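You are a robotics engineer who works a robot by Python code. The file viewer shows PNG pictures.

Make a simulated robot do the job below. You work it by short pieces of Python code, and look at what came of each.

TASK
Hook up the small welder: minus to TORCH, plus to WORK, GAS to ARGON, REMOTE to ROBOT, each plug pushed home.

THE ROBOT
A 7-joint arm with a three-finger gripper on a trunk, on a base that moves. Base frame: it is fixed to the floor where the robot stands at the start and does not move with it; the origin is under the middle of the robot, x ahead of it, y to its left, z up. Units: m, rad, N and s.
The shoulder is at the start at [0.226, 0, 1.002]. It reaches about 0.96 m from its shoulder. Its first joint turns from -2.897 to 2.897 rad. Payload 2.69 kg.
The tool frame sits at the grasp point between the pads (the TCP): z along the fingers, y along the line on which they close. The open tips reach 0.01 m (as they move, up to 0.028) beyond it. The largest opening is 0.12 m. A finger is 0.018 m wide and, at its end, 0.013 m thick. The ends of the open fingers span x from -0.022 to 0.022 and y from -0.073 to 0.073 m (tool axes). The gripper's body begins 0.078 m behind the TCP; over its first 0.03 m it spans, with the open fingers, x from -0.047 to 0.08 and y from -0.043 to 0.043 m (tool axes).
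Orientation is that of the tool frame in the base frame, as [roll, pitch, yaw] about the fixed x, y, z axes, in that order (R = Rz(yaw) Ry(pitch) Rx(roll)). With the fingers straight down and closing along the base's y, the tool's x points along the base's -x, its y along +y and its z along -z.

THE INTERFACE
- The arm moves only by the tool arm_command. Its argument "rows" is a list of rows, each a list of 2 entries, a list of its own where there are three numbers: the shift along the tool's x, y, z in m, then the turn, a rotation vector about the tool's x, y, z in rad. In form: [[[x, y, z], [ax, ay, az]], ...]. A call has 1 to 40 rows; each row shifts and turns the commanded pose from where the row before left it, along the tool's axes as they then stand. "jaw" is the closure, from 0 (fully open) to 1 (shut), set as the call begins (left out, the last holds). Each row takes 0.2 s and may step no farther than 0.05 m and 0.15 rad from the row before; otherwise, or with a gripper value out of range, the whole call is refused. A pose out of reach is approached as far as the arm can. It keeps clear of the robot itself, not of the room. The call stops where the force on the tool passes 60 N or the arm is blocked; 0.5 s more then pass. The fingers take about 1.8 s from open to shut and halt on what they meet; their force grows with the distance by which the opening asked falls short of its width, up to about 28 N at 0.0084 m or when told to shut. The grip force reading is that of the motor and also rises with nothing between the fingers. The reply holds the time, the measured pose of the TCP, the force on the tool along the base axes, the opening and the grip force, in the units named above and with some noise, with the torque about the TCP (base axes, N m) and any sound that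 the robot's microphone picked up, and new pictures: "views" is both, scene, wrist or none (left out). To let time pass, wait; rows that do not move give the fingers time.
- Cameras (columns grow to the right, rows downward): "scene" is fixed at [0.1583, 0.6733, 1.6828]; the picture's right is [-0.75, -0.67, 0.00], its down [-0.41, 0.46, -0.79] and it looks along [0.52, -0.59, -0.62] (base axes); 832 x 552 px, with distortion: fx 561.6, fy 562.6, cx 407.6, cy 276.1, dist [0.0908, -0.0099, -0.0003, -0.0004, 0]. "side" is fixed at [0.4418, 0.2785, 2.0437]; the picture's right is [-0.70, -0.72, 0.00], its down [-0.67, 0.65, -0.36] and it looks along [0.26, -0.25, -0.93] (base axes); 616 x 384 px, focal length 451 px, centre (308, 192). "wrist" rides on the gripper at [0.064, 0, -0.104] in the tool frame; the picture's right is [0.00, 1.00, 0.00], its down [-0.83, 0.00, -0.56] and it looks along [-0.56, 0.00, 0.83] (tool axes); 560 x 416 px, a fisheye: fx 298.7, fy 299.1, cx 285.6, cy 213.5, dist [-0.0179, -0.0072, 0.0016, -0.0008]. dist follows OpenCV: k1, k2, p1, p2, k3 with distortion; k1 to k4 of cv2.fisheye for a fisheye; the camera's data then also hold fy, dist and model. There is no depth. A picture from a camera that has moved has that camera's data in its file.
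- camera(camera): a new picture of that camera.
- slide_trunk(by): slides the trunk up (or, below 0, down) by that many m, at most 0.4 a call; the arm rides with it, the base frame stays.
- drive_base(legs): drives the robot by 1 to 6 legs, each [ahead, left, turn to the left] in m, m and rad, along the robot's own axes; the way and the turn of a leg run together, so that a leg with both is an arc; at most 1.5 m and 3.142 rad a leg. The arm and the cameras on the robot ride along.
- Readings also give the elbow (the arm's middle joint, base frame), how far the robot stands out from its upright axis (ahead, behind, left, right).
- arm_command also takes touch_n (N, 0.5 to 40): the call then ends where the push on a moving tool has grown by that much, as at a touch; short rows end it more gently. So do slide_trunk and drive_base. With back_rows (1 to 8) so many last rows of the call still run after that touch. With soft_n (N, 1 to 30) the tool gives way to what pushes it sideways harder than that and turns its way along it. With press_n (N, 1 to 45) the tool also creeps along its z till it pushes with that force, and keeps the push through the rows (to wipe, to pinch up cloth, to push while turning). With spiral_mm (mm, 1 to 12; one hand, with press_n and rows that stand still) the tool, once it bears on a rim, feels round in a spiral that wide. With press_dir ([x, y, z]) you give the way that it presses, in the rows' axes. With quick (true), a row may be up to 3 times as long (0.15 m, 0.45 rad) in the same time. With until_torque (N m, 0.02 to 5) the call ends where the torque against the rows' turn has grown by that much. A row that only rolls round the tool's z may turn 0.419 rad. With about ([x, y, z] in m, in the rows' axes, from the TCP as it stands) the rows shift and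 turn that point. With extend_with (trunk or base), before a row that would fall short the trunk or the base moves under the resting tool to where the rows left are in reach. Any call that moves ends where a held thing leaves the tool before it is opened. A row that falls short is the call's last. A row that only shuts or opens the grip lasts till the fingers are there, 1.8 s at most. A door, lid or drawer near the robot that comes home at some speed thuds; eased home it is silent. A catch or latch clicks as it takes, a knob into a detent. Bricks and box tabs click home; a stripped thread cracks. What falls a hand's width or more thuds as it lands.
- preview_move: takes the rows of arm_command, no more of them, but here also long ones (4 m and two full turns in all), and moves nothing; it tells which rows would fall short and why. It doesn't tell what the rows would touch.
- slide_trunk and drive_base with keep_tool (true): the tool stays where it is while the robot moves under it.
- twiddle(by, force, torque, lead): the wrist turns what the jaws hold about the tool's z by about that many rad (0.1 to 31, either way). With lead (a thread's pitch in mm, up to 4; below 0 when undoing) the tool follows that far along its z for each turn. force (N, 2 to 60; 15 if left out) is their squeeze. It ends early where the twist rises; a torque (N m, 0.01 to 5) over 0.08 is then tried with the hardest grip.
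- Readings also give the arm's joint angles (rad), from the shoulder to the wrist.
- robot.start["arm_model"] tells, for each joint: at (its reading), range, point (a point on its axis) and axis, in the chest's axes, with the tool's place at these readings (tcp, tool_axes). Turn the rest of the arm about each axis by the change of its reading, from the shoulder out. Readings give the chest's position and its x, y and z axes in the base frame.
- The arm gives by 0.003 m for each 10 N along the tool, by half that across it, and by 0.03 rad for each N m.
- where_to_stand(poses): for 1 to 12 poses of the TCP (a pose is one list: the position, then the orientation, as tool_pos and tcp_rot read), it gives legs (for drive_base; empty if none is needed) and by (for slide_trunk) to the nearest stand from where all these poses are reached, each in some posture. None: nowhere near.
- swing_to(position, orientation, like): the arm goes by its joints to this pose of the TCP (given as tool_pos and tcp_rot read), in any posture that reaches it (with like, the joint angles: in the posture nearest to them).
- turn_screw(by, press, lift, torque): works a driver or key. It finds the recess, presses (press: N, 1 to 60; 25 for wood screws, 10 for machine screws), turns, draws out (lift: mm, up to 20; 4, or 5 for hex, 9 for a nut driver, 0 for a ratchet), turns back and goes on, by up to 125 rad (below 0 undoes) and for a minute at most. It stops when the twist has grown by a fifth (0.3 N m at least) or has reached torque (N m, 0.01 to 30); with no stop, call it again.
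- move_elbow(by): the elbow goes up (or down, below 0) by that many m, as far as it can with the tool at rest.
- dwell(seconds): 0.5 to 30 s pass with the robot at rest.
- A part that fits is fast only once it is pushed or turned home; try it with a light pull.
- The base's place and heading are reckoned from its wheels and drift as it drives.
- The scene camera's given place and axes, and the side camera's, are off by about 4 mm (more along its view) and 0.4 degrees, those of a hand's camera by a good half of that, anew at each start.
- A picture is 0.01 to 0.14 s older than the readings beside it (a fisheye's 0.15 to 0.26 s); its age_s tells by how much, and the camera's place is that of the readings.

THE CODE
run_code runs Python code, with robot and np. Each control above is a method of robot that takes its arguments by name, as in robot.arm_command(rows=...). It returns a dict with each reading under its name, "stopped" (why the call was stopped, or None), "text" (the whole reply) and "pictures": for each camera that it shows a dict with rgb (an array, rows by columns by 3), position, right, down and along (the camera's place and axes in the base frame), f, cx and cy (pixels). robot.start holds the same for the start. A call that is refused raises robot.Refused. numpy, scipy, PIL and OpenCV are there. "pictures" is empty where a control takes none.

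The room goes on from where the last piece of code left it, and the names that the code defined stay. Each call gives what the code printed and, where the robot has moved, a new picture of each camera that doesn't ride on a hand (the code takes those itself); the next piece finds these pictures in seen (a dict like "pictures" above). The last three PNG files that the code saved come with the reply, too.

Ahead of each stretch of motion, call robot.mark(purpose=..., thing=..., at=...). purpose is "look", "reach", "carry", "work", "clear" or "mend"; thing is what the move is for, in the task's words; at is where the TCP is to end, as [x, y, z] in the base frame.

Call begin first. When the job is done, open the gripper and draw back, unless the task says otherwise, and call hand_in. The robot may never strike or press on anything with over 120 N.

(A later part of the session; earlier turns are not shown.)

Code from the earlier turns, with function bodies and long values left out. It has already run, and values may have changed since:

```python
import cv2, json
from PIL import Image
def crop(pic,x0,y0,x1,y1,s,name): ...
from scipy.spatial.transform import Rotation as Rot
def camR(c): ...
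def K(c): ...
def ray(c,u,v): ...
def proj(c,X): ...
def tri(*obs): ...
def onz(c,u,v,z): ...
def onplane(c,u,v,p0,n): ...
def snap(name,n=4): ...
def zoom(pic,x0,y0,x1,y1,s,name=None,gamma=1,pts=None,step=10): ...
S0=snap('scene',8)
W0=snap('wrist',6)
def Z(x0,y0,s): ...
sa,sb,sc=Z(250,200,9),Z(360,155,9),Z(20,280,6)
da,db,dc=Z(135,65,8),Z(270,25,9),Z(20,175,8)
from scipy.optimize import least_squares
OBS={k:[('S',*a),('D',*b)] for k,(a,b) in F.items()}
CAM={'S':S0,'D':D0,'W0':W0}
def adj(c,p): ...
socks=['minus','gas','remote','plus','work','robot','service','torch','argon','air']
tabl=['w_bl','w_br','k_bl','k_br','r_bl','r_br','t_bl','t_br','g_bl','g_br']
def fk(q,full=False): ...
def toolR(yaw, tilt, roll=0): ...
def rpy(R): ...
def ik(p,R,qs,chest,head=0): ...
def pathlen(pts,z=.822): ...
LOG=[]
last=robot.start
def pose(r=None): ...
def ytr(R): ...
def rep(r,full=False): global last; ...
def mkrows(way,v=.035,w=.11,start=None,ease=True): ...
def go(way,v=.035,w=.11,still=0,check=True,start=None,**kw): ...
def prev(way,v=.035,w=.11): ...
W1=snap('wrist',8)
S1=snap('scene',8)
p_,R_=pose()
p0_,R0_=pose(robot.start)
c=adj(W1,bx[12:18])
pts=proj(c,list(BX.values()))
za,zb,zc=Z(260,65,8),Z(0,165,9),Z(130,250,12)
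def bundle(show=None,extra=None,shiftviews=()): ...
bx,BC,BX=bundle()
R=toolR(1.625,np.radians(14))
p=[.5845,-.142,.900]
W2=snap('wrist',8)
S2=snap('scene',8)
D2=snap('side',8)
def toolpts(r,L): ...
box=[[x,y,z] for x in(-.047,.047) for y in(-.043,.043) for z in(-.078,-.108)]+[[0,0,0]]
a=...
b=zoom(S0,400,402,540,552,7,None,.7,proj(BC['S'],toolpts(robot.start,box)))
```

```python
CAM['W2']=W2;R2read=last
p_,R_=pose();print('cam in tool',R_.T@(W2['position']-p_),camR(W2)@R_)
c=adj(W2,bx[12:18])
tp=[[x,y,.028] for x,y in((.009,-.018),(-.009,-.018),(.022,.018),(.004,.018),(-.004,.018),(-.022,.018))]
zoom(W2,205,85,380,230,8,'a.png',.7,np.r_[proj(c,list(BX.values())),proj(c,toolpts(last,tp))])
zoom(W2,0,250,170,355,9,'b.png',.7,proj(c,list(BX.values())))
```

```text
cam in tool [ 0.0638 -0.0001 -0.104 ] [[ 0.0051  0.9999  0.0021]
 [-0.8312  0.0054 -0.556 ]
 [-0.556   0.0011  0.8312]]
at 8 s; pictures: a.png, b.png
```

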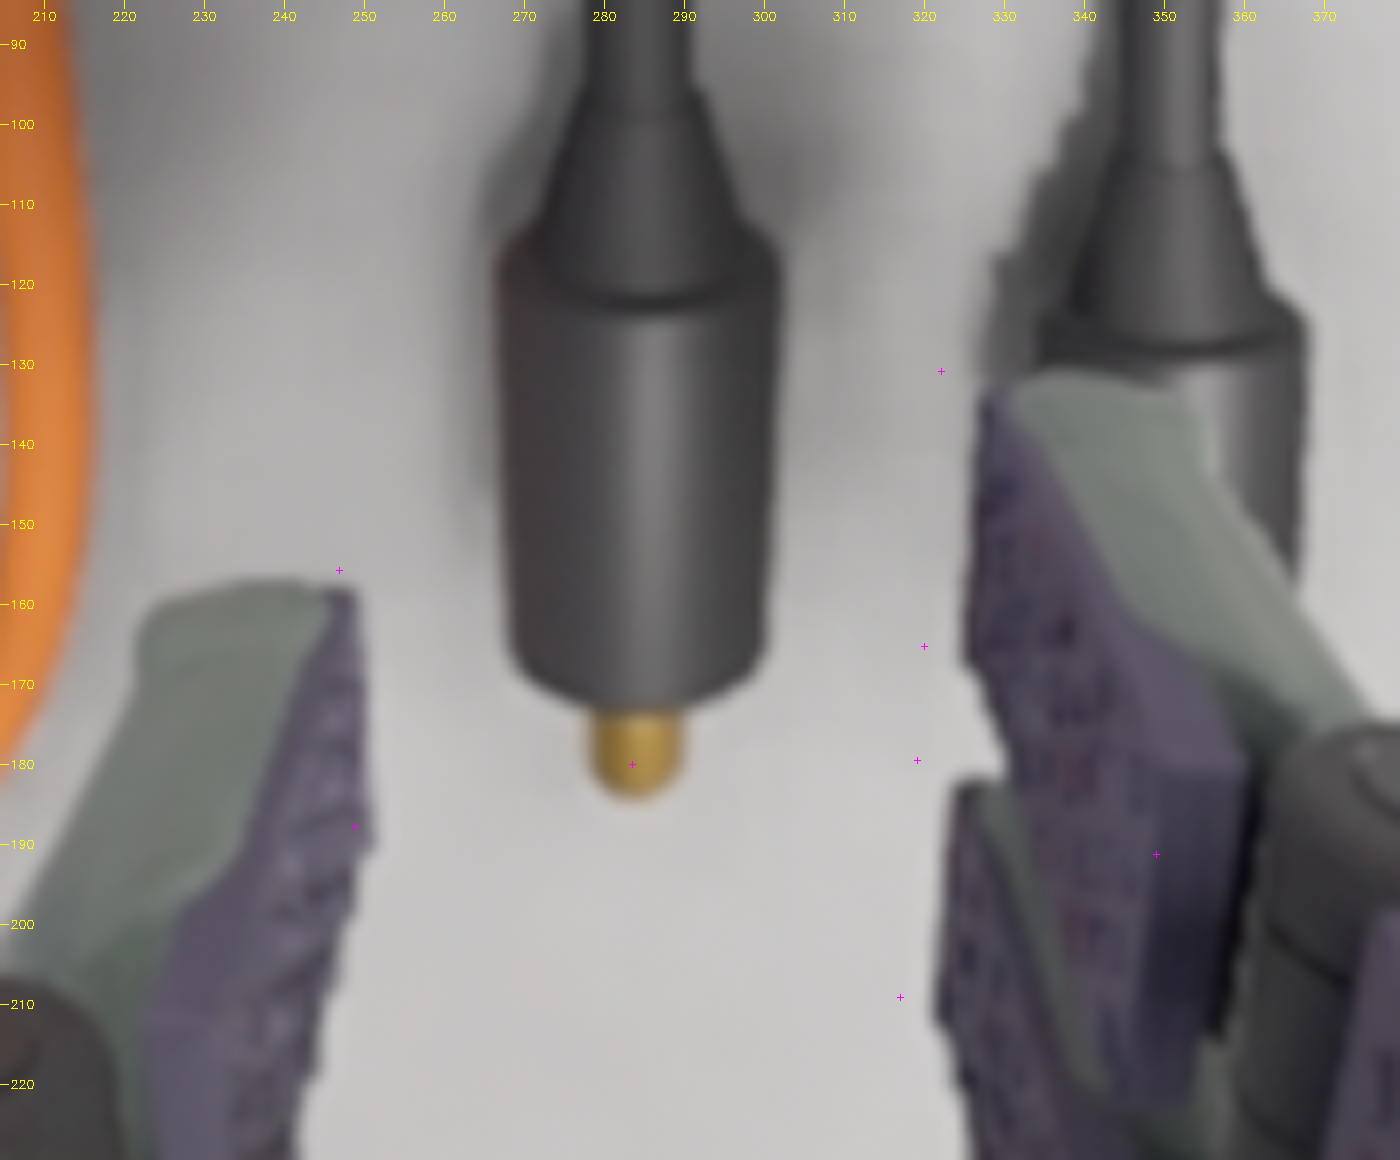

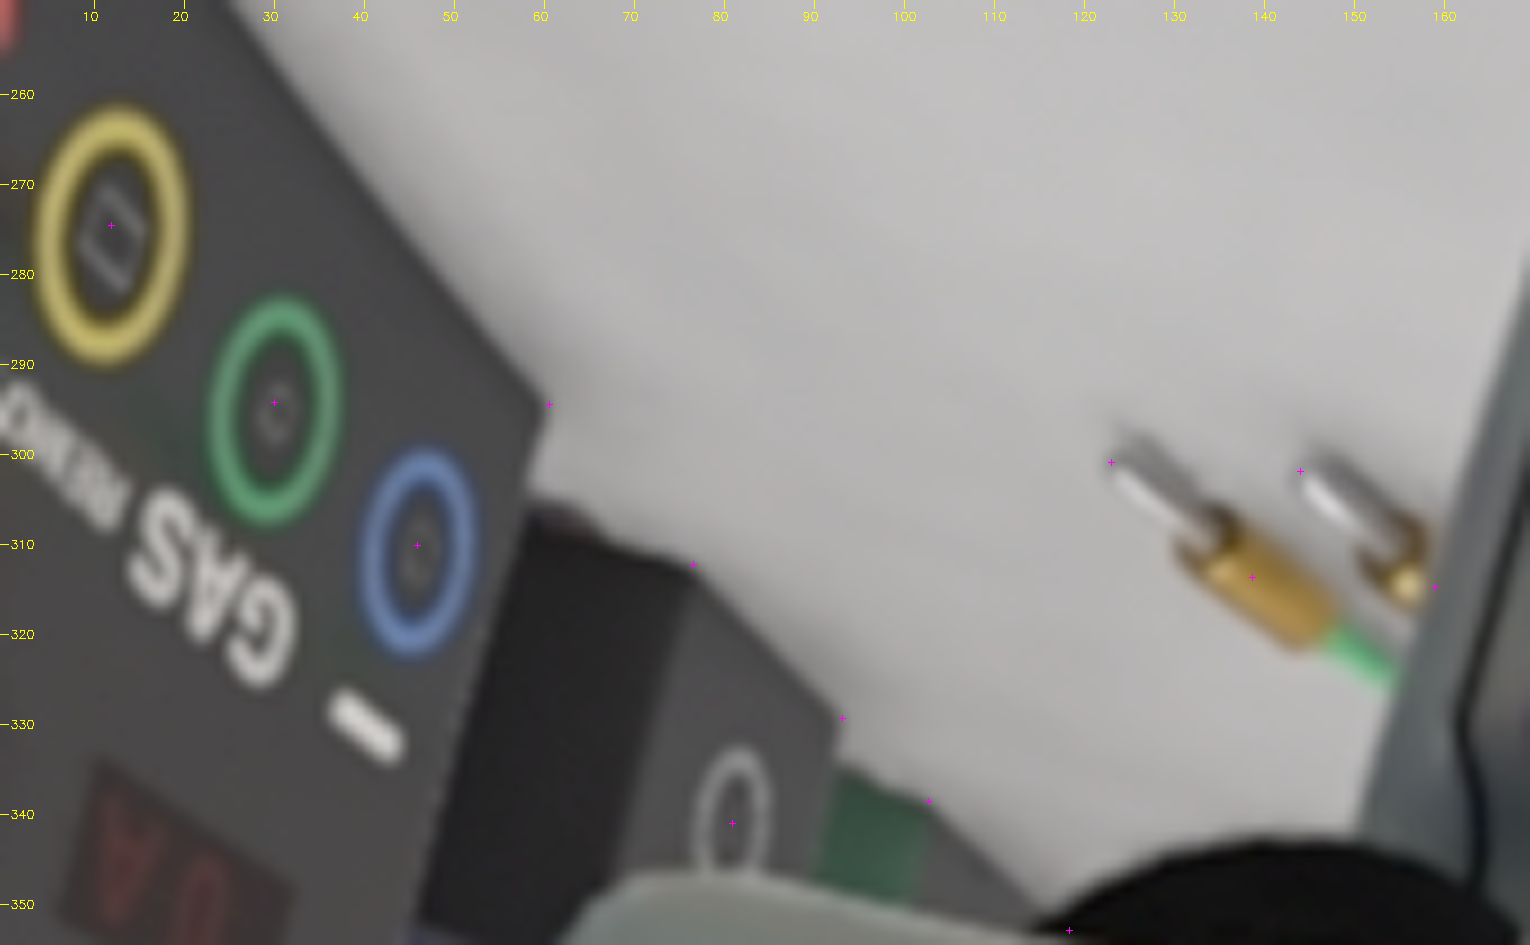

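```python
from scipy.ndimage import map_coordinates, gaussian_filter
def axis(yaw,pit): return np.array([np.cos(yaw)*np.cos(pit),np.sin(yaw)*np.cos(pit),np.sin(pit)])
def unit(v): return np.array(v,float)/np.linalg.norm(v)
def plugpts(x,C):
    # x: shoulder xyz, yaw, pitch, r, L, rp, lp ; returns points, tangents, visibility
    S=x[:3];a=axis(x[3],x[4]);r,L,rp,lp=x[5:9]
    d=C-S;sc_=d@a;e1=d-sc_*a;D=np.linalg.norm(e1);e1/=D;e2=np.cross(a,e1)
    P=[];Tn=[];V=[]
    def cyl(s0,s1,r,n,rims):
        ph=np.arccos(r/D)
        for sg in(-1,1):
            for s in np.linspace(s0,s1,n+2)[1:-1]:
                P.append(S+s*a+r*(np.cos(ph)*e1+sg*np.sin(ph)*e2));Tn.append(a)
        for s,rr,lo,hi,m in rims:
            for f in np.linspace(lo,hi,m):
                P.append(S+s*a+rr*(np.cos(f)*e1+np.sin(f)*e2));Tn.append(-np.sin(f)*e1+np.cos(f)*e2)
    cyl(-L,0,r,10,[(-L,r,-1.1,1.1,9),(0,r,-1.2,1.2,11),(-L if sc_<0 else 0,r,1.8,2.2,2),(-L if sc_<0 else 0,r,-1.8,-2.2,2)])
    o=0 if sc_<0 else np.pi
    cyl(0,lp-.001,rp,8,[(lp,rp*.65,o-.6,o+.6,4)])
    P=np.array(P);Tn=np.array(Tn)
    t=np.linspace(.003,.05,48)[None,:,None];U=C-P;U/=np.linalg.norm(U,axis=1)[:,None]
    Q=P[:,None]+t*U[:,None]-S;s=Q@a;rad=np.linalg.norm(Q-s[...,None]*a,axis=2)
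    V=~(((s<.0012)&(s>-L)&(rad<r-.0003)).any(1))
    return P,Tn,V
def edges(c,P,Tn,rng,inset=False):
    uv=np.atleast_2d(proj(c,P));t=np.atleast_2d(proj(c,P+Tn*1e-4))-uv;t/=np.linalg.norm(t,axis=1)[:,None];n=np.c_[-t[:,1],t[:,0]]
    s=np.arange(-rng,rng+.01,.1);Q=uv[:,None]+s[None,:,None]*n[:,None]
    if 'spl' not in c:
        from scipy.ndimage import spline_filter
        c['spl']=[spline_filter(c['rgb'][...,k].astype(float)) for k in range(3)]
    def I(Q): return np.stack([map_coordinates(c['spl'][k],[Q[...,1],Q[...,0]],prefilter=False,mode='nearest') for k in range(3)],-1)
    G=np.linalg.norm(sum(I(Q+.6*n[:,None]+j*t[:,None])-I(Q-.6*n[:,None]+j*t[:,None]) for j in(-.7,0,.7)),axis=-1)/3
    i=G.argmax(1);ok=(i>0)&(i<len(s)-1)&(G.max(1)>6)
    return uv+s[i][:,None]*n,n,ok
def fitmodel(fn,x0,sig,cams,rngs=(4,3,2,1.5),mask=None,prior=None):
    x=np.array(x0,float);x0=x.copy();sig=np.array(sig,float)
    for rg in rngs:
        E=[]
        for c in cams:
            P,Tn,V=fn(x,c['position']);fish=c.get('model')=='fisheye'
            e,n,ok=edges(c,P,Tn,rg if fish else min(rg,1.8));ok&=V
            if mask is not None: ok&=mask(c,P)
            E.append((e,n,ok))
        def res(x):
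            r=[(((proj(c,fn(x,c['position'])[0])-e)*n).sum(1))[ok]/.4 for c,(e,n,ok) in zip(cams,E)]
            return np.concatenate(r+[(x-x0)/sig]+([prior(x)] if prior else []))
        s=least_squares(res,x,x_scale=np.minimum(sig,.01),loss='soft_l1');x=s.x
    sd=np.sqrt(np.diag(np.linalg.inv(s.jac.T@s.jac)))
    return x,sd,E,np.sqrt(np.mean(s.fun**2))*.4
def showfit(fn,x,cams,E,name,H=600,gamma=.7):
    ims=[]
    for c,(e,n,ok) in zip(cams,E):
        P,_,V=fn(x,c['position']);uv=proj(c,P);m=(uv.max(0)+uv.min(0))/2;h=int((uv.max(0)-uv.min(0)).max()*.7+4);s=max(1,H//(2*h))
        x0,y0=max(0,int(m[0]-h)),max(0,int(m[1]-h))
        im=zoom(c,x0,y0,x0+2*h,y0+2*h,s,None,gamma,step=10 if s>3 else 20)
        for p in uv[V]: cv2.circle(im,(int((p[0]-x0+.5)*s),int((p[1]-y0+.5)*s)),2,(255,0,255),-1)
        for p in e[ok]: cv2.circle(im,(int((p[0]-x0+.5)*s),int((p[1]-y0+.5)*s)),1,(0,255,255),-1)
        o=np.zeros((H,H,3),np.uint8);im=im[:H,:H];o[:im.shape[0],:im.shape[1]]=im;ims.append(o)
    o=np.hstack(ims)
    if name: Image.fromarray(o).save(name)
    return o
zb=Z(0,250,9);za=Z(205,85,8)
for k,uv in {'remote':zb(112,237),'gas':zb(275,412),'minus':zb(418,554),'torch':zb(731,833),'w_bl':zb(549,406),'t_br':zb(696,570),'t_bl':zb(843,722),'b1tip':za(636,778)}.items(): OBS[k].append(('W2',*uv))
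bx,BC,BX=bundle(show=['minus','b1tip'])
cs=[BC['W2'],BC['W1'],adj(S1,bx[:6]),BC['D']]
x,sd,E,rms=fitmodel(plugpts,[.5828,-.1125,.837,1.625,.04,.01,.033,.0038,.0135],[.005]*3+[.1,.1,.002,.004,.001,.004],cs)
print(x,sd,rms);showfit(plugpts,x,cs,E,'a.png',480);XB1=x
```

```text
cost 21.67788101307888 157
[[ 0.0015 -0.0007  0.005  -0.009  -0.0005  0.0006]
 [ 0.0009  0.0015  0.0011  0.001  -0.0007  0.0033]
 [ 0.0007 -0.0004 -0.0029 -0.0036  0.0017  0.0016]]
table,sock,yaw,d [ 0.8248  0.8725 -0.1553  0.93  ] [0.0025 0.0023 0.0025 0.0015] shift [-0.  0.  0.]
W0 [ 0.0002  0.0001 -0.0002 -0.0003 -0.0001  0.0001]
W1 [ 0.      0.0004 -0.0001 -0.0006  0.0001 -0.0003]
W2 [-0.0001 -0.0006  0.0001  0.0006  0.0002  0.0004]
minus [0.9672 0.1642 0.8725] [0.0013 0.0013 0.0023] [[0.0, -0.0], [0.0, 0.1], [0.0, 0.1], [-0.0, 0.0]]
b1tip [ 0.5817 -0.099   0.838 ] [0.0011 0.0014 0.0022] [[0.1, -0.1], [0.0, 0.3], [0.3, 0.3], [-0.1, -0.1], [-0.1, -0.0]]
[ 0.5824 -0.1126  0.8367  1.6223  0.0869  0.0105  0.034   0.0037  0.0144] [0.0001 0.0002 0.0003 0.0034 0.0107 0.     0.0002 0.0001 0.0003] 0.49476544136772516
at 8 s; pictures: a.png
```

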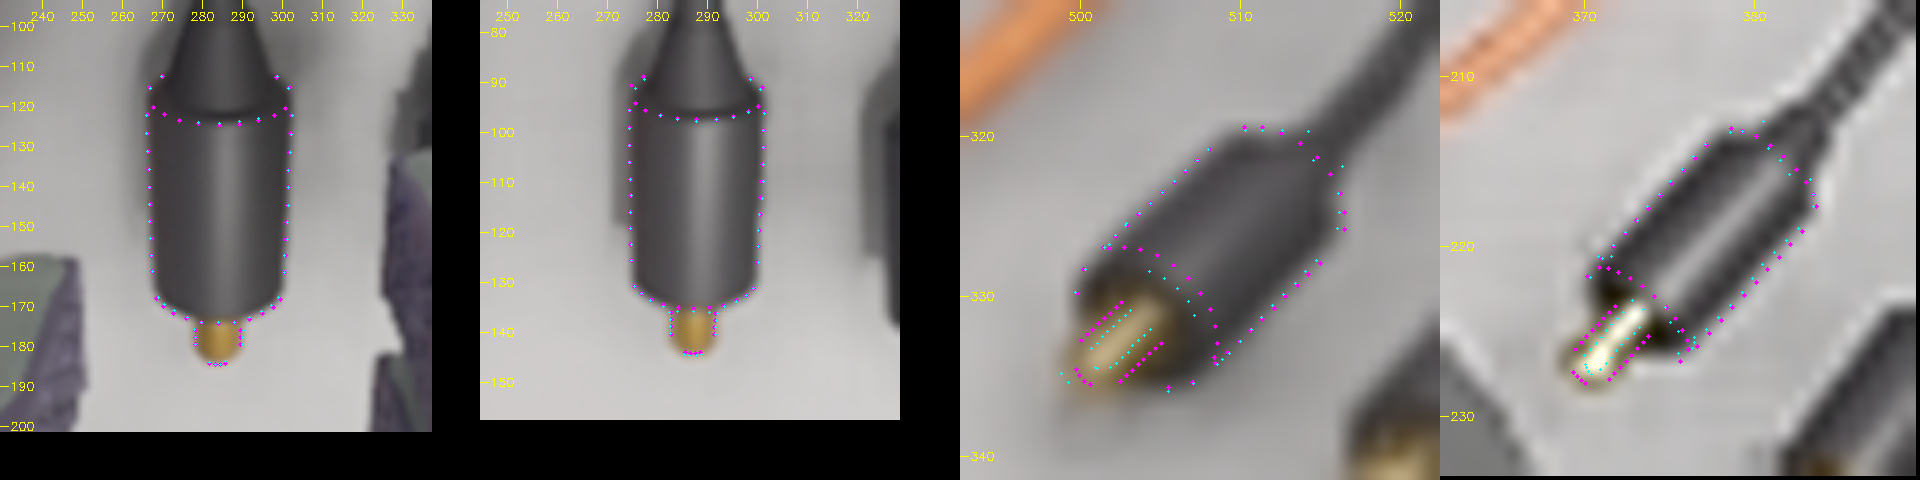

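```python
RCT=Rot.from_matrix([camR(c)@pose(r)[1] for c,r in((W0,robot.start),(W1,LOG[0]),(W2,LOG[1]))]).mean().as_matrix()
PCT=np.mean([pose(r)[1].T@(c['position']-pose(r)[0]) for c,r in((W0,robot.start),(W1,LOG[0]),(W2,LOG[1]))],0)
print(PCT,RCT)
def campose(c):
    R=camR(c).T@RCT;R=Rot.from_matrix(R).as_matrix();return c['position']-R@PCT,R
for c,r in((W0,robot.start),(W1,LOG[0]),(W2,LOG[1])):
    a,b=fk(r['joint angles']);print('read',pose(r)[0],np.round(ytr(pose(r)[1]),4),'| fk',a+r['chest position'],np.round(ytr(b),4),'| cam',campose(c)[0],np.round(ytr(campose(c)[1]),4))
CT0=dict(W0);CT0.pop('spl',None);CT0['position']=PCT;CT0['right'],CT0['down'],CT0['along']=RCT
fuv=np.array([(249.0,158.3),(251.2,190.6),(327.0,133.0),(324.8,167.6),(323.5,182.5),(321.3,212.4)])
CT=adj(CT0,bx[12:18])
for uv,t in zip(fuv,tp): print(onplane(CT,*uv,t,np.array([1.,0,0])),onplane(CT,*uv,[0,0,.0275],np.array([0,0,1.])))
zoom(W0,130,140,450,250,5,'a.png',.7,proj(CT,[[x,np.sign(y)*.06,.01] for x,y,z in tp]))
```

```text
[ 0.0641 -0.0005 -0.1043] [[ 0.0047  1.      0.0013]
 [-0.8307  0.0046 -0.5567]
 [-0.5567  0.0016  0.8307]]
read [0.3706 0.3329 1.0004] [-0.0016  0.      0.0006] | fk [0.3707 0.3328 1.002 ] [0.0003 0.0008 0.0019] | cam [0.3707 0.3311 1.0001] [-0.0001 -0.0006  0.0008]
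read [ 0.5893 -0.1641  0.9603] [1.6301 0.312  0.0015] | fk [ 0.589  -0.165   0.9616] [1.6295 0.3127 0.0002] | cam [ 0.588  -0.1648  0.9608] [1.6285 0.3135 0.0026]
read [ 0.5839 -0.1438  0.9008] [ 1.625   0.25   -0.0025] | fk [ 0.5845 -0.1443  0.8995] [ 1.6236  0.248  -0.0032] | cam [ 0.5835 -0.1435  0.9005] [ 1.6251  0.2491 -0.0034]
[ 0.009  -0.017   0.0252] [ 0.008  -0.0173  0.0275]
[-0.009  -0.0169  0.0253] [-0.0102 -0.0172  0.0275]
[0.022  0.0197 0.0254] [0.0213 0.02   0.0275]
[0.004  0.0198 0.0256] [0.0031 0.0201 0.0275]
[-0.004   0.0196  0.025 ] [-0.0053  0.02    0.0275]
[-0.022   0.0197  0.025 ] [-0.0237  0.0201  0.0275]
at 8 s; pictures: a.png
```

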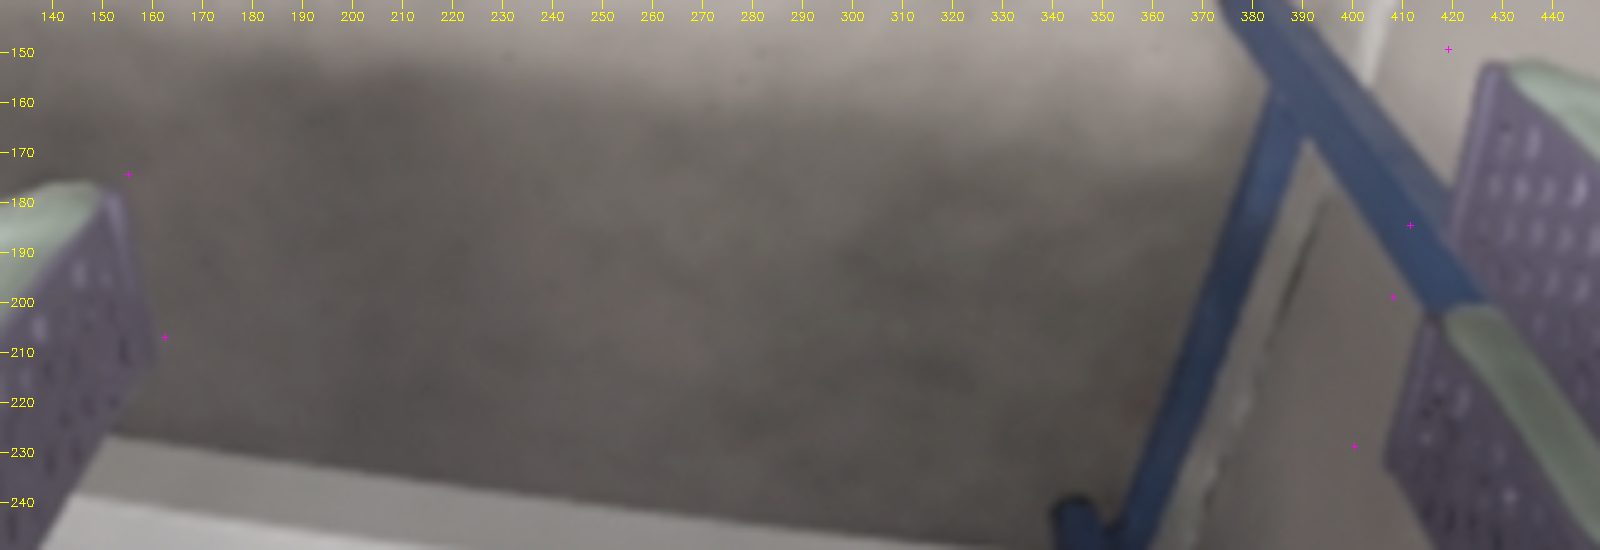

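```python
def fused(r=None,c=None):
    r=r or last
    a,b=fk(r['joint angles']);Rc=np.array(r['chest axes']).T;Rc=Rot.from_matrix(Rc).as_matrix()
    L=[pose(r),(Rc@a+r['chest position']-[0,0,.0005],Rc@b)]+([campose(c)] if c is not None else [])
    w=[1,.7,1][:len(L)]
    return np.average([l[0] for l in L],0,w),Rot.from_matrix([l[1] for l in L]).mean(w).as_matrix()
def refit(c,r):
    o=dict(c);p,R=fused(r,c);o['tool']=(p,R);o['position']=p+R@PCT;o['right'],o['down'],o['along']=RCT@R.T;return o
def wsnap(n=6): return refit(snap('wrist',n),last)
for k,c,r in(('W0',W0,robot.start),('W1',W1,LOG[0]),('W2',W2,LOG[1])): CAM[k]=refit(c,r)
def fing(x,X):
    c=adj(CT0,x[12:18]);Q=np.array([onplane(c,*uv,t,np.array([1.,0,0])) for uv,t in zip(fuv,tp)])
    return [(Q[:2,1].mean()+Q[2:,1].mean())/2/.0003,(Q[:,2].mean()-.027)/.001]
bx,BC,BX=bundle(show=['minus','b1tip'],extra=fing)
CT=adj(CT0,bx[12:18]);print([onplane(CT,*uv,t,np.array([1.,0,0])) for uv,t in zip(fuv,tp)])
cs=[BC['W2'],BC['W1'],adj(S1,bx[:6]),BC['D']]
XB1,sd,E,rms=fitmodel(plugpts,XB1,[.005]*3+[.1,.1,.002,.004,.001,.004],cs);print(XB1,rms)
```

```text
cost 21.808780392903415 159
[[ 0.0014 -0.0002  0.0051 -0.0085 -0.0014  0.0001]
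 [ 0.0005  0.0013  0.0009  0.0015 -0.0013  0.0023]
 [-0.0007 -0.0011 -0.0029 -0.0039  0.0029  0.0001]]
table,sock,yaw,d [ 0.8244  0.8721 -0.1542  0.9317] [0.0018 0.0016 0.0023 0.0013] shift [ 0. -0.  0.]
W0 [ 0.0003  0.0002  0.0001 -0.0003  0.0003 -0.0001]
W1 [ 0.0002  0.0002 -0.0003 -0.0006  0.      0.0001]
W2 [-0.0001 -0.0003  0.0001  0.0004  0.0002  0.    ]
minus [0.9687 0.1647 0.8721] [0.0012 0.0013 0.0017] [[0.0, -0.0], [0.0, 0.1], [-0.0, 0.1], [-0.0, 0.0]]
b1tip [ 0.5833 -0.0993  0.8372] [0.0007 0.0012 0.0015] [[0.1, -0.2], [-0.0, 0.3], [0.5, 0.5], [0.2, -0.0], [-0.1, -0.1]]
[array([ 0.009 , -0.0185,  0.0267]), array([-0.009 , -0.0183,  0.0266]), array([0.022 , 0.0186, 0.0275]), array([0.004 , 0.0187, 0.0272]), array([-0.004 ,  0.0185,  0.0265]), array([-0.022 ,  0.0186,  0.0262])]
[ 0.5841 -0.1128  0.8357  1.6242  0.0853  0.0105  0.0342  0.0036  0.0145] 0.49372960173809055
at 8 s; pictures: none, as the robot has not moved
```

```python
def grasp_pose(x,d,trel,zt,tipz=.0275):
    a=axis(x[3],x[4]);G=x[:3]-d*a;R=toolR(x[3],trel+x[4])
    # rear corner of the fingertips at height zt
    e=(G[2]+.022*R[2,0]+tipz*R[2,2]-zt)/R[2,2]
    return G-e*R[:,2],R,e
def wrow(d,R): return [(R.T@np.array(d,float)).tolist(),[0,0,0]]
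ZR=[[0,0,0],[0,0,0]]
p,R,e=grasp_pose(XB1,.0255,np.radians(13.5),.823);print(p,e)
rows=mkrows([(p+[0,0,.022],R),(p+[0,0,.004],R)],v=.005,w=.03,start=CAM['W2']['tool'],ease=False)+[wrow([0,0,-.001],R)]*7+[wrow([0,0,.0012],R)]
rep(robot.arm_command(rows=rows,touch_n=2.5,back_rows=1))
W3=wsnap();print(W3['tool'][0],ytr(W3['tool'][1]))
zoom(W3,150,60,430,300,4,'a.png',.7,proj(adj(W3,bx[12:18]),plugpts(XB1,W3['position'])[0]),step=20);
```

```text
[ 0.5858 -0.1456  0.856 ] 0.02370877414764855
t 12.3 p [0.5868, -0.1435, 0.8536] ytr [ 1.625  0.315 -0.003] F [-0.5, 0.2, 0.4] M [0.01, 0.02, -0.02] w 0.0359 g 0.0 q [1.562, 1.587, -1.374, 2.066, 1.96, -1.59, -1.084] stopped stopped in row 17: the force on the tool changed by as much as was asked; the commanded pose now lies on the row's line, as far along as the tool got
   > joints allow a turn about the tool's z of: [2.269, -1.92]
   > stopped in row 17: the force on the tool changed by as much as was asked; the commanded pose now lies on the row's line, as far along as the tool got
[ 0.5859 -0.1436  0.8541] (np.float64(1.62454277849102), np.float64(0.31463390608640285), np.float64(-0.0019756711099380014))
at 12 s; pictures: scene, side, a.png
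```

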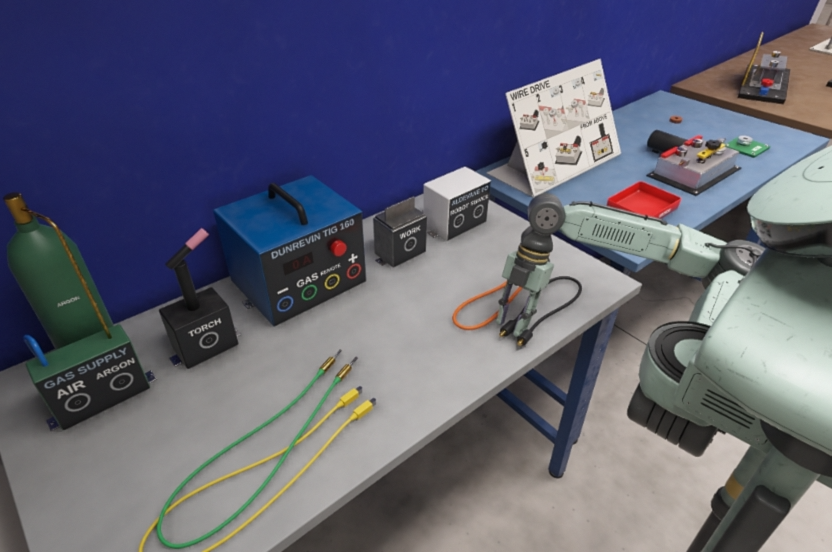

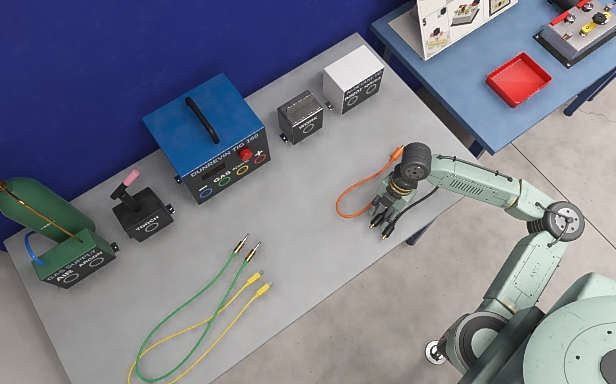

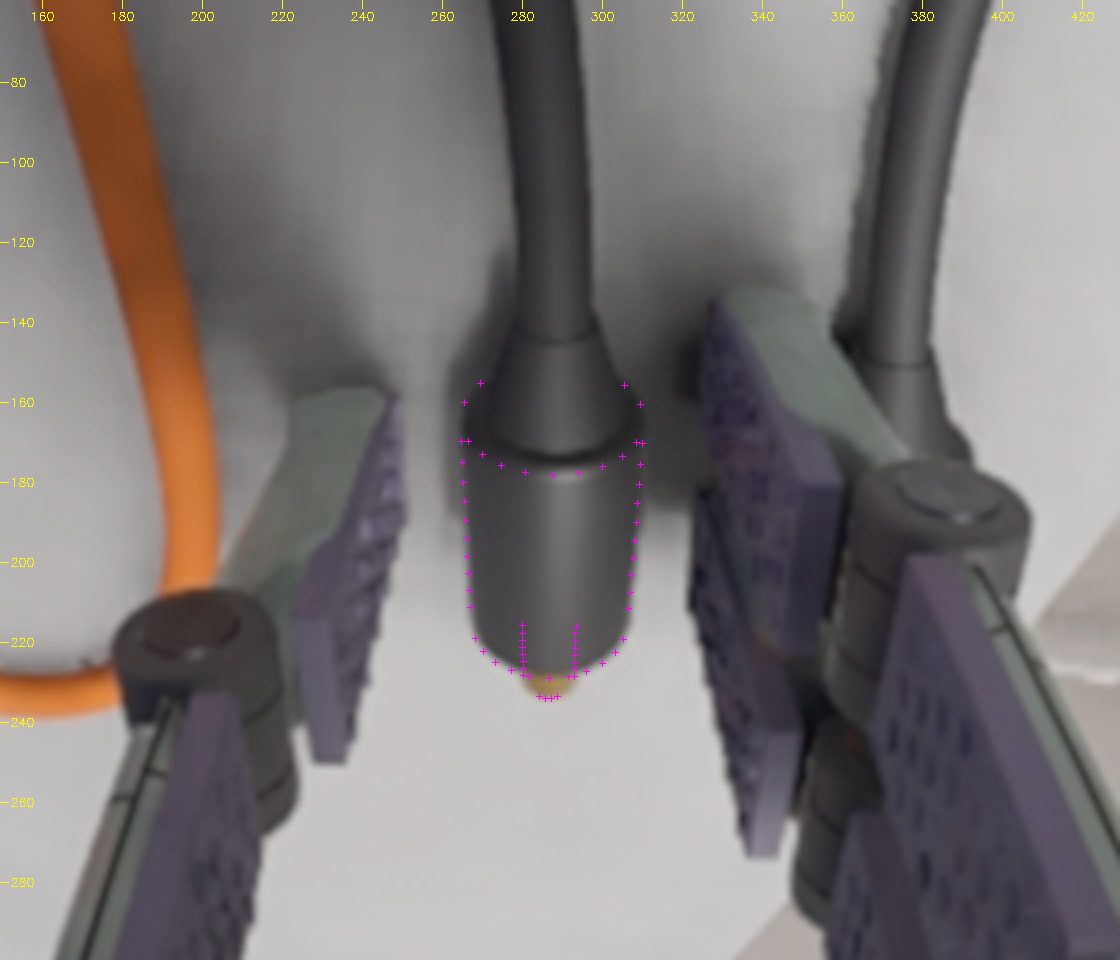

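```python
p2,R2=CAM['W2']['tool'];zz=Z(480,205,7)
for uv in((208,428),(322,461),(243,325),(347,357)):
    print(R2.T@(onplane(BC['S'],*zz(*uv),p2-.047*R2[:,0],R2[:,0])-p2))
zd=Z(350,140,9)
for a,b in(((167,383),(250,428)),((205,232),(298,335)),((468,335),(540,522)),((540,292),(640,408)),((322,461),(365,575))):
    print('palm',R2.T@(tri((BC['S'],*zz(*a)),(BC['D'],*zd(*b)))[0]-p2))
cs=[adj(W3,bx[12:18]),BC['W2'],BC['W1'],adj(S1,bx[:6]),BC['D']]
XB1,sd,E,rms=fitmodel(plugpts,XB1,[.005]*3+[.1,.1,.002,.004,.001,.004],cs);print(XB1,rms)
x3,sd,E,rms=fitmodel(plugpts,XB1,[.002]*3+[.1,.1]+[1e-5]*4,cs[:1]);print(x3,sd,rms)
def intool(x,T):
    p,R=T;return R.T@(x[:3]-p),R.T@axis(x[3],x[4])
print(intool(x3,W3['tool']))
rep(robot.arm_command(rows=[ZR],jaw=1))
W4=wsnap();c=adj(W4,bx[12:18])
x4,sd,E,rms=fitmodel(plugpts,x3,[.001]*3+[.1,.1]+[1e-5]*4,[c]);print(x4,sd,rms,intool(x4,W4['tool']))
showfit(plugpts,x4,[c],E,'a.png',1000);
```

```text
[-0.047  -0.0153 -0.0921]
[-0.047   0.0195 -0.0969]
[-0.047  -0.0133 -0.1253]
[-0.047   0.0181 -0.1285]
palm [-0.0237 -0.0403 -0.089 ]
palm [-0.0252 -0.0405 -0.1374]
palm [-0.024   0.0407 -0.1381]
palm [ 0.0289  0.039  -0.1362]
palm [-0.0383  0.0137 -0.0918]
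[ 0.5841 -0.1127  0.8355  1.6238  0.0996  0.0106  0.0339  0.0037  0.0144] 0.49739828247267764
[ 0.584  -0.1132  0.8357  1.6208  0.1039  0.0106  0.0339  0.0037  0.0144] [0.0001 0.0005 0.0003 0.0047 0.0052 0.     0.     0.     0.    ] 0.3817706701722277
(array([-0.0233,  0.0002,  0.0269]), array([-0.9779, -0.0039,  0.2092]))
t 13.0 p [0.5865, -0.1446, 0.8542] ytr [ 1.624  0.315 -0.002] F [-0.7, 0.3, -0.2] M [-0.02, 0.0, -0.02] w 0.0213 g 28.0 q [1.562, 1.587, -1.374, 2.063, 1.96, -1.59, -1.086] stopped None
   > mean force: [-0.03, 0.02, 0.3]
   > joints allow a turn about the tool's z of: [2.269, -1.92]
[ 0.5842 -0.115   0.8365  1.6183  0.0867  0.0106  0.0339  0.0037  0.0144] [0.0001 0.0006 0.0004 0.0056 0.006  0.     0.     0.     0.    ] 0.46670036762895145 (array([-0.0227,  0.0001,  0.026 ]), array([-0.9741, -0.0051,  0.2259]))
at 13 s; pictures: scene, side, a.png
```

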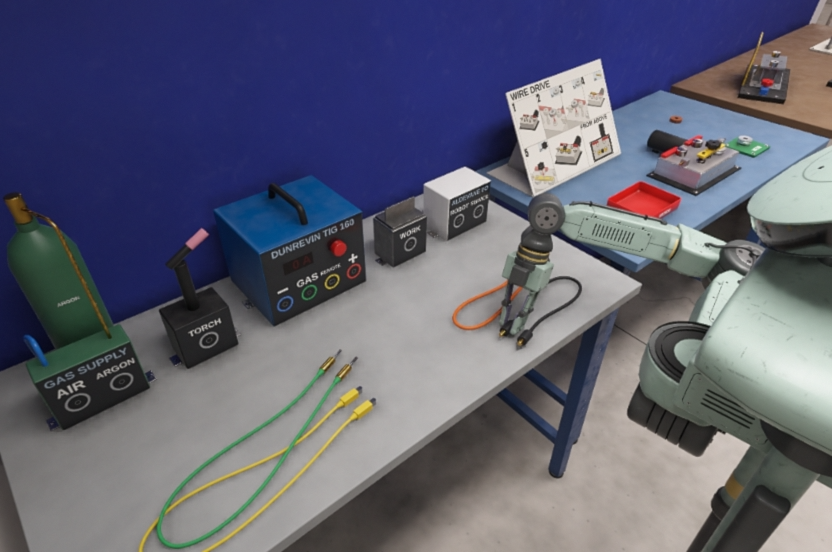

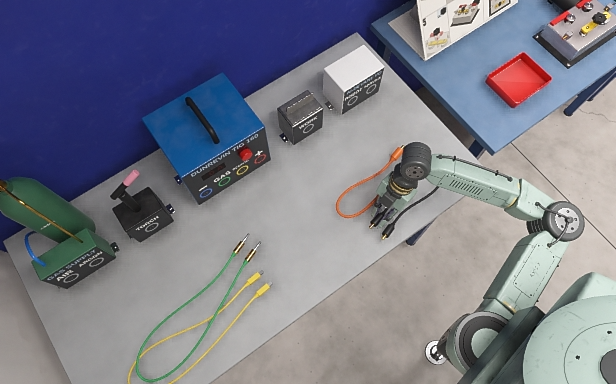

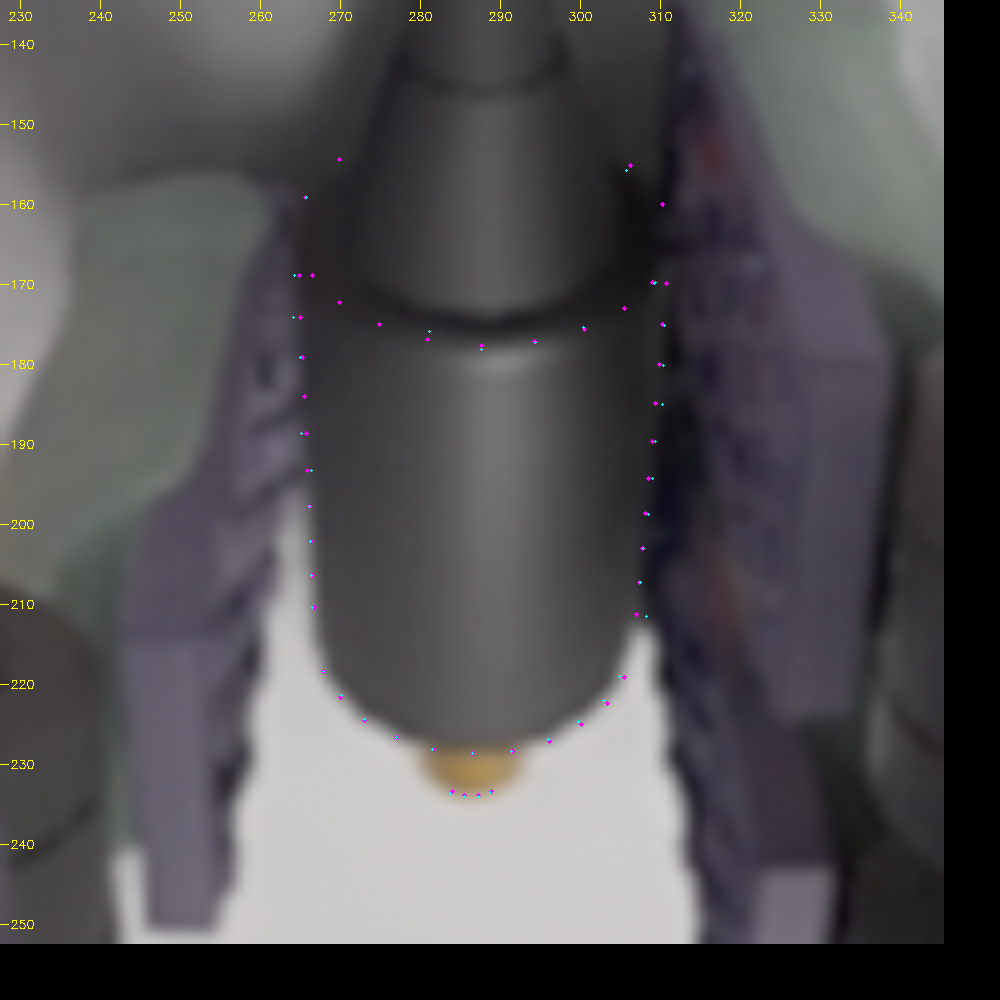

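```python
print('tripod',[onz(BC['W1'],u,v,.03) for u,v in((458,82),(478,22),(408,72))],'feet',[onz(BC['W0'],u,v,.02) for u,v in((101,106),(378,138))])
GB=intool(x4,W4['tool'])
p,R=W4['tool']
robot.mark(purpose='carry',thing='black lead, plug for minus',at=[.93,.17,.893])
way=[(p+[.002,.004,.035],R),([.63,-.095,.96],toolR(1.1,.25)),([.70,-.05,.985],toolR(.45,.22))]
go(way,v=.025,w=.1,start=W4['tool'])
W5=wsnap();zoom(W5,0,0,560,416,2,'a.png',.8,step=50);
```

```text
tripod [array([-0.1263,  0.1303,  0.03  ]), array([-0.1194, -0.1498,  0.03  ]), array([0.107 , 0.1401, 0.03  ])] feet [array([ 0.5031, -0.4336,  0.02  ]), array([0.6784, 0.7006, 0.02  ])]
t 16.4 p [0.7016, -0.0511, 0.9852] ytr [0.451 0.223 0.004] F [0.0, -0.4, -1.5] M [-0.02, 0.0, 0.01] w 0.0213 g 27.8 q [1.187, 1.918, -1.251, 1.866, 1.936, -1.545, 0.323] stopped None
   > joints allow a turn about the tool's z of: [1.396, -3.316]
at 17 s; pictures: scene, side, a.png
```

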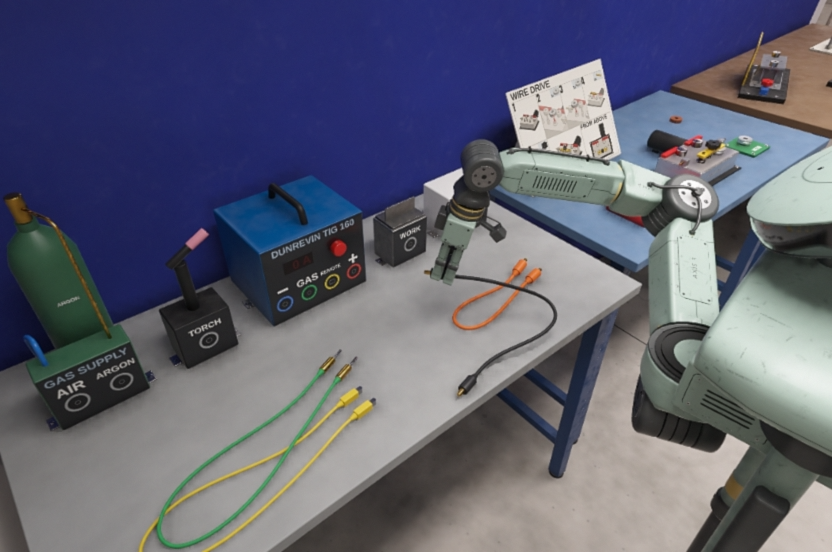

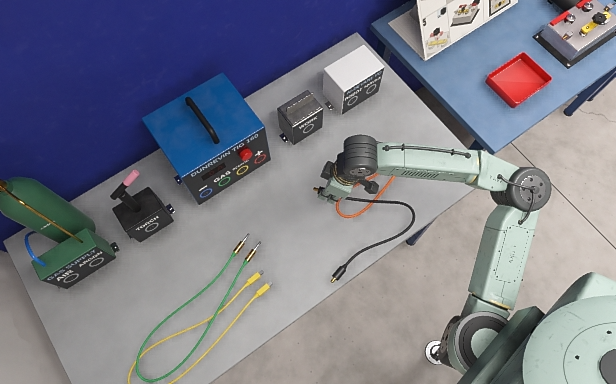

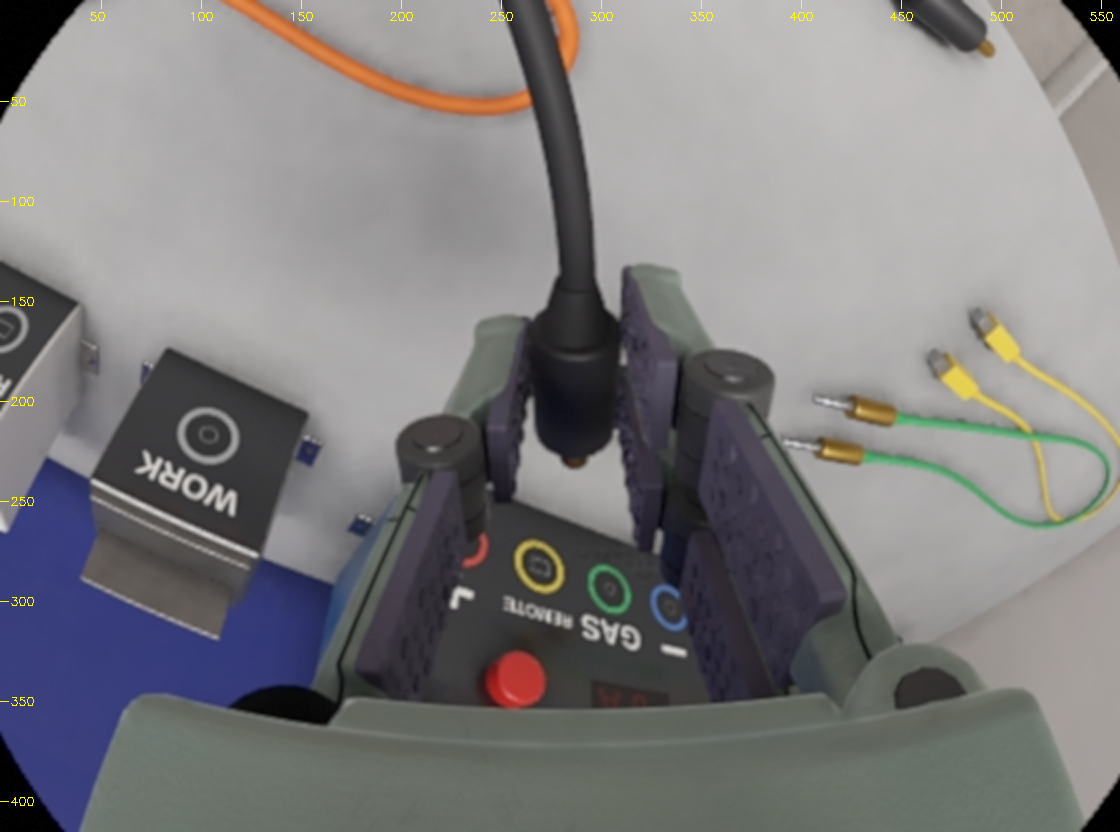

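```python
def ringpts(x,C):
    n=axis(x[3],0);t=np.array([-n[1],n[0],0]);z=np.array([0,0,1.]);f=np.linspace(0,2*np.pi,36,endpoint=False)[:,None]
    P=np.vstack([x[:3]+r*(np.cos(f)*t+np.sin(f)*z) for r in(x[4]-x[5],x[4]+x[5])]);Tn=np.vstack([-np.sin(f)*t+np.cos(f)*z]*2)
    return P,Tn,np.ones(len(P),bool)
CAM['W5']=W5;c=adj(W5,bx[12:18]);ims=[]
for k in('work','remote','gas'):
    x,sd,E,rms=fitmodel(ringpts,np.r_[BX[k],bx[20],.0175,.0022],[.003,.003,.003,1e-4,.003,.002],[c],rngs=(1.6,1.3,1))
    print(k,x,sd,rms,proj(c,x[:3])-proj(c,BX[k]));ims.append(showfit(ringpts,x,[c],E,None,560));OBS[k].append(('W5',*proj(c,x[:3])))
Image.fromarray(np.hstack(ims)).save('a.png')
zoom(W5,385,145,525,245,11,'b.png',.9,proj(c,list(BX.values())))
```

```text
work [ 0.9137 -0.1825  0.8708 -0.1542  0.0171  0.0024] [0.0026 0.0008 0.0018 0.0001 0.0002 0.0001] 0.0819372466626495 [ 0.3027 -1.3618]
remote [ 0.9493  0.0452  0.8701 -0.1542  0.0169  0.0026] [0.0026 0.0011 0.0016 0.0001 0.0002 0.0001] 0.11104260703042013 [-0.3113 -1.642 ]
gas [ 0.9586  0.1045  0.8698 -0.1542  0.017   0.0025] [0.0025 0.0015 0.0015 0.0001 0.0002 0.0001] 0.14654112357622837 [-0.3149 -1.6661]
at 17 s; pictures: a.png, b.png
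```

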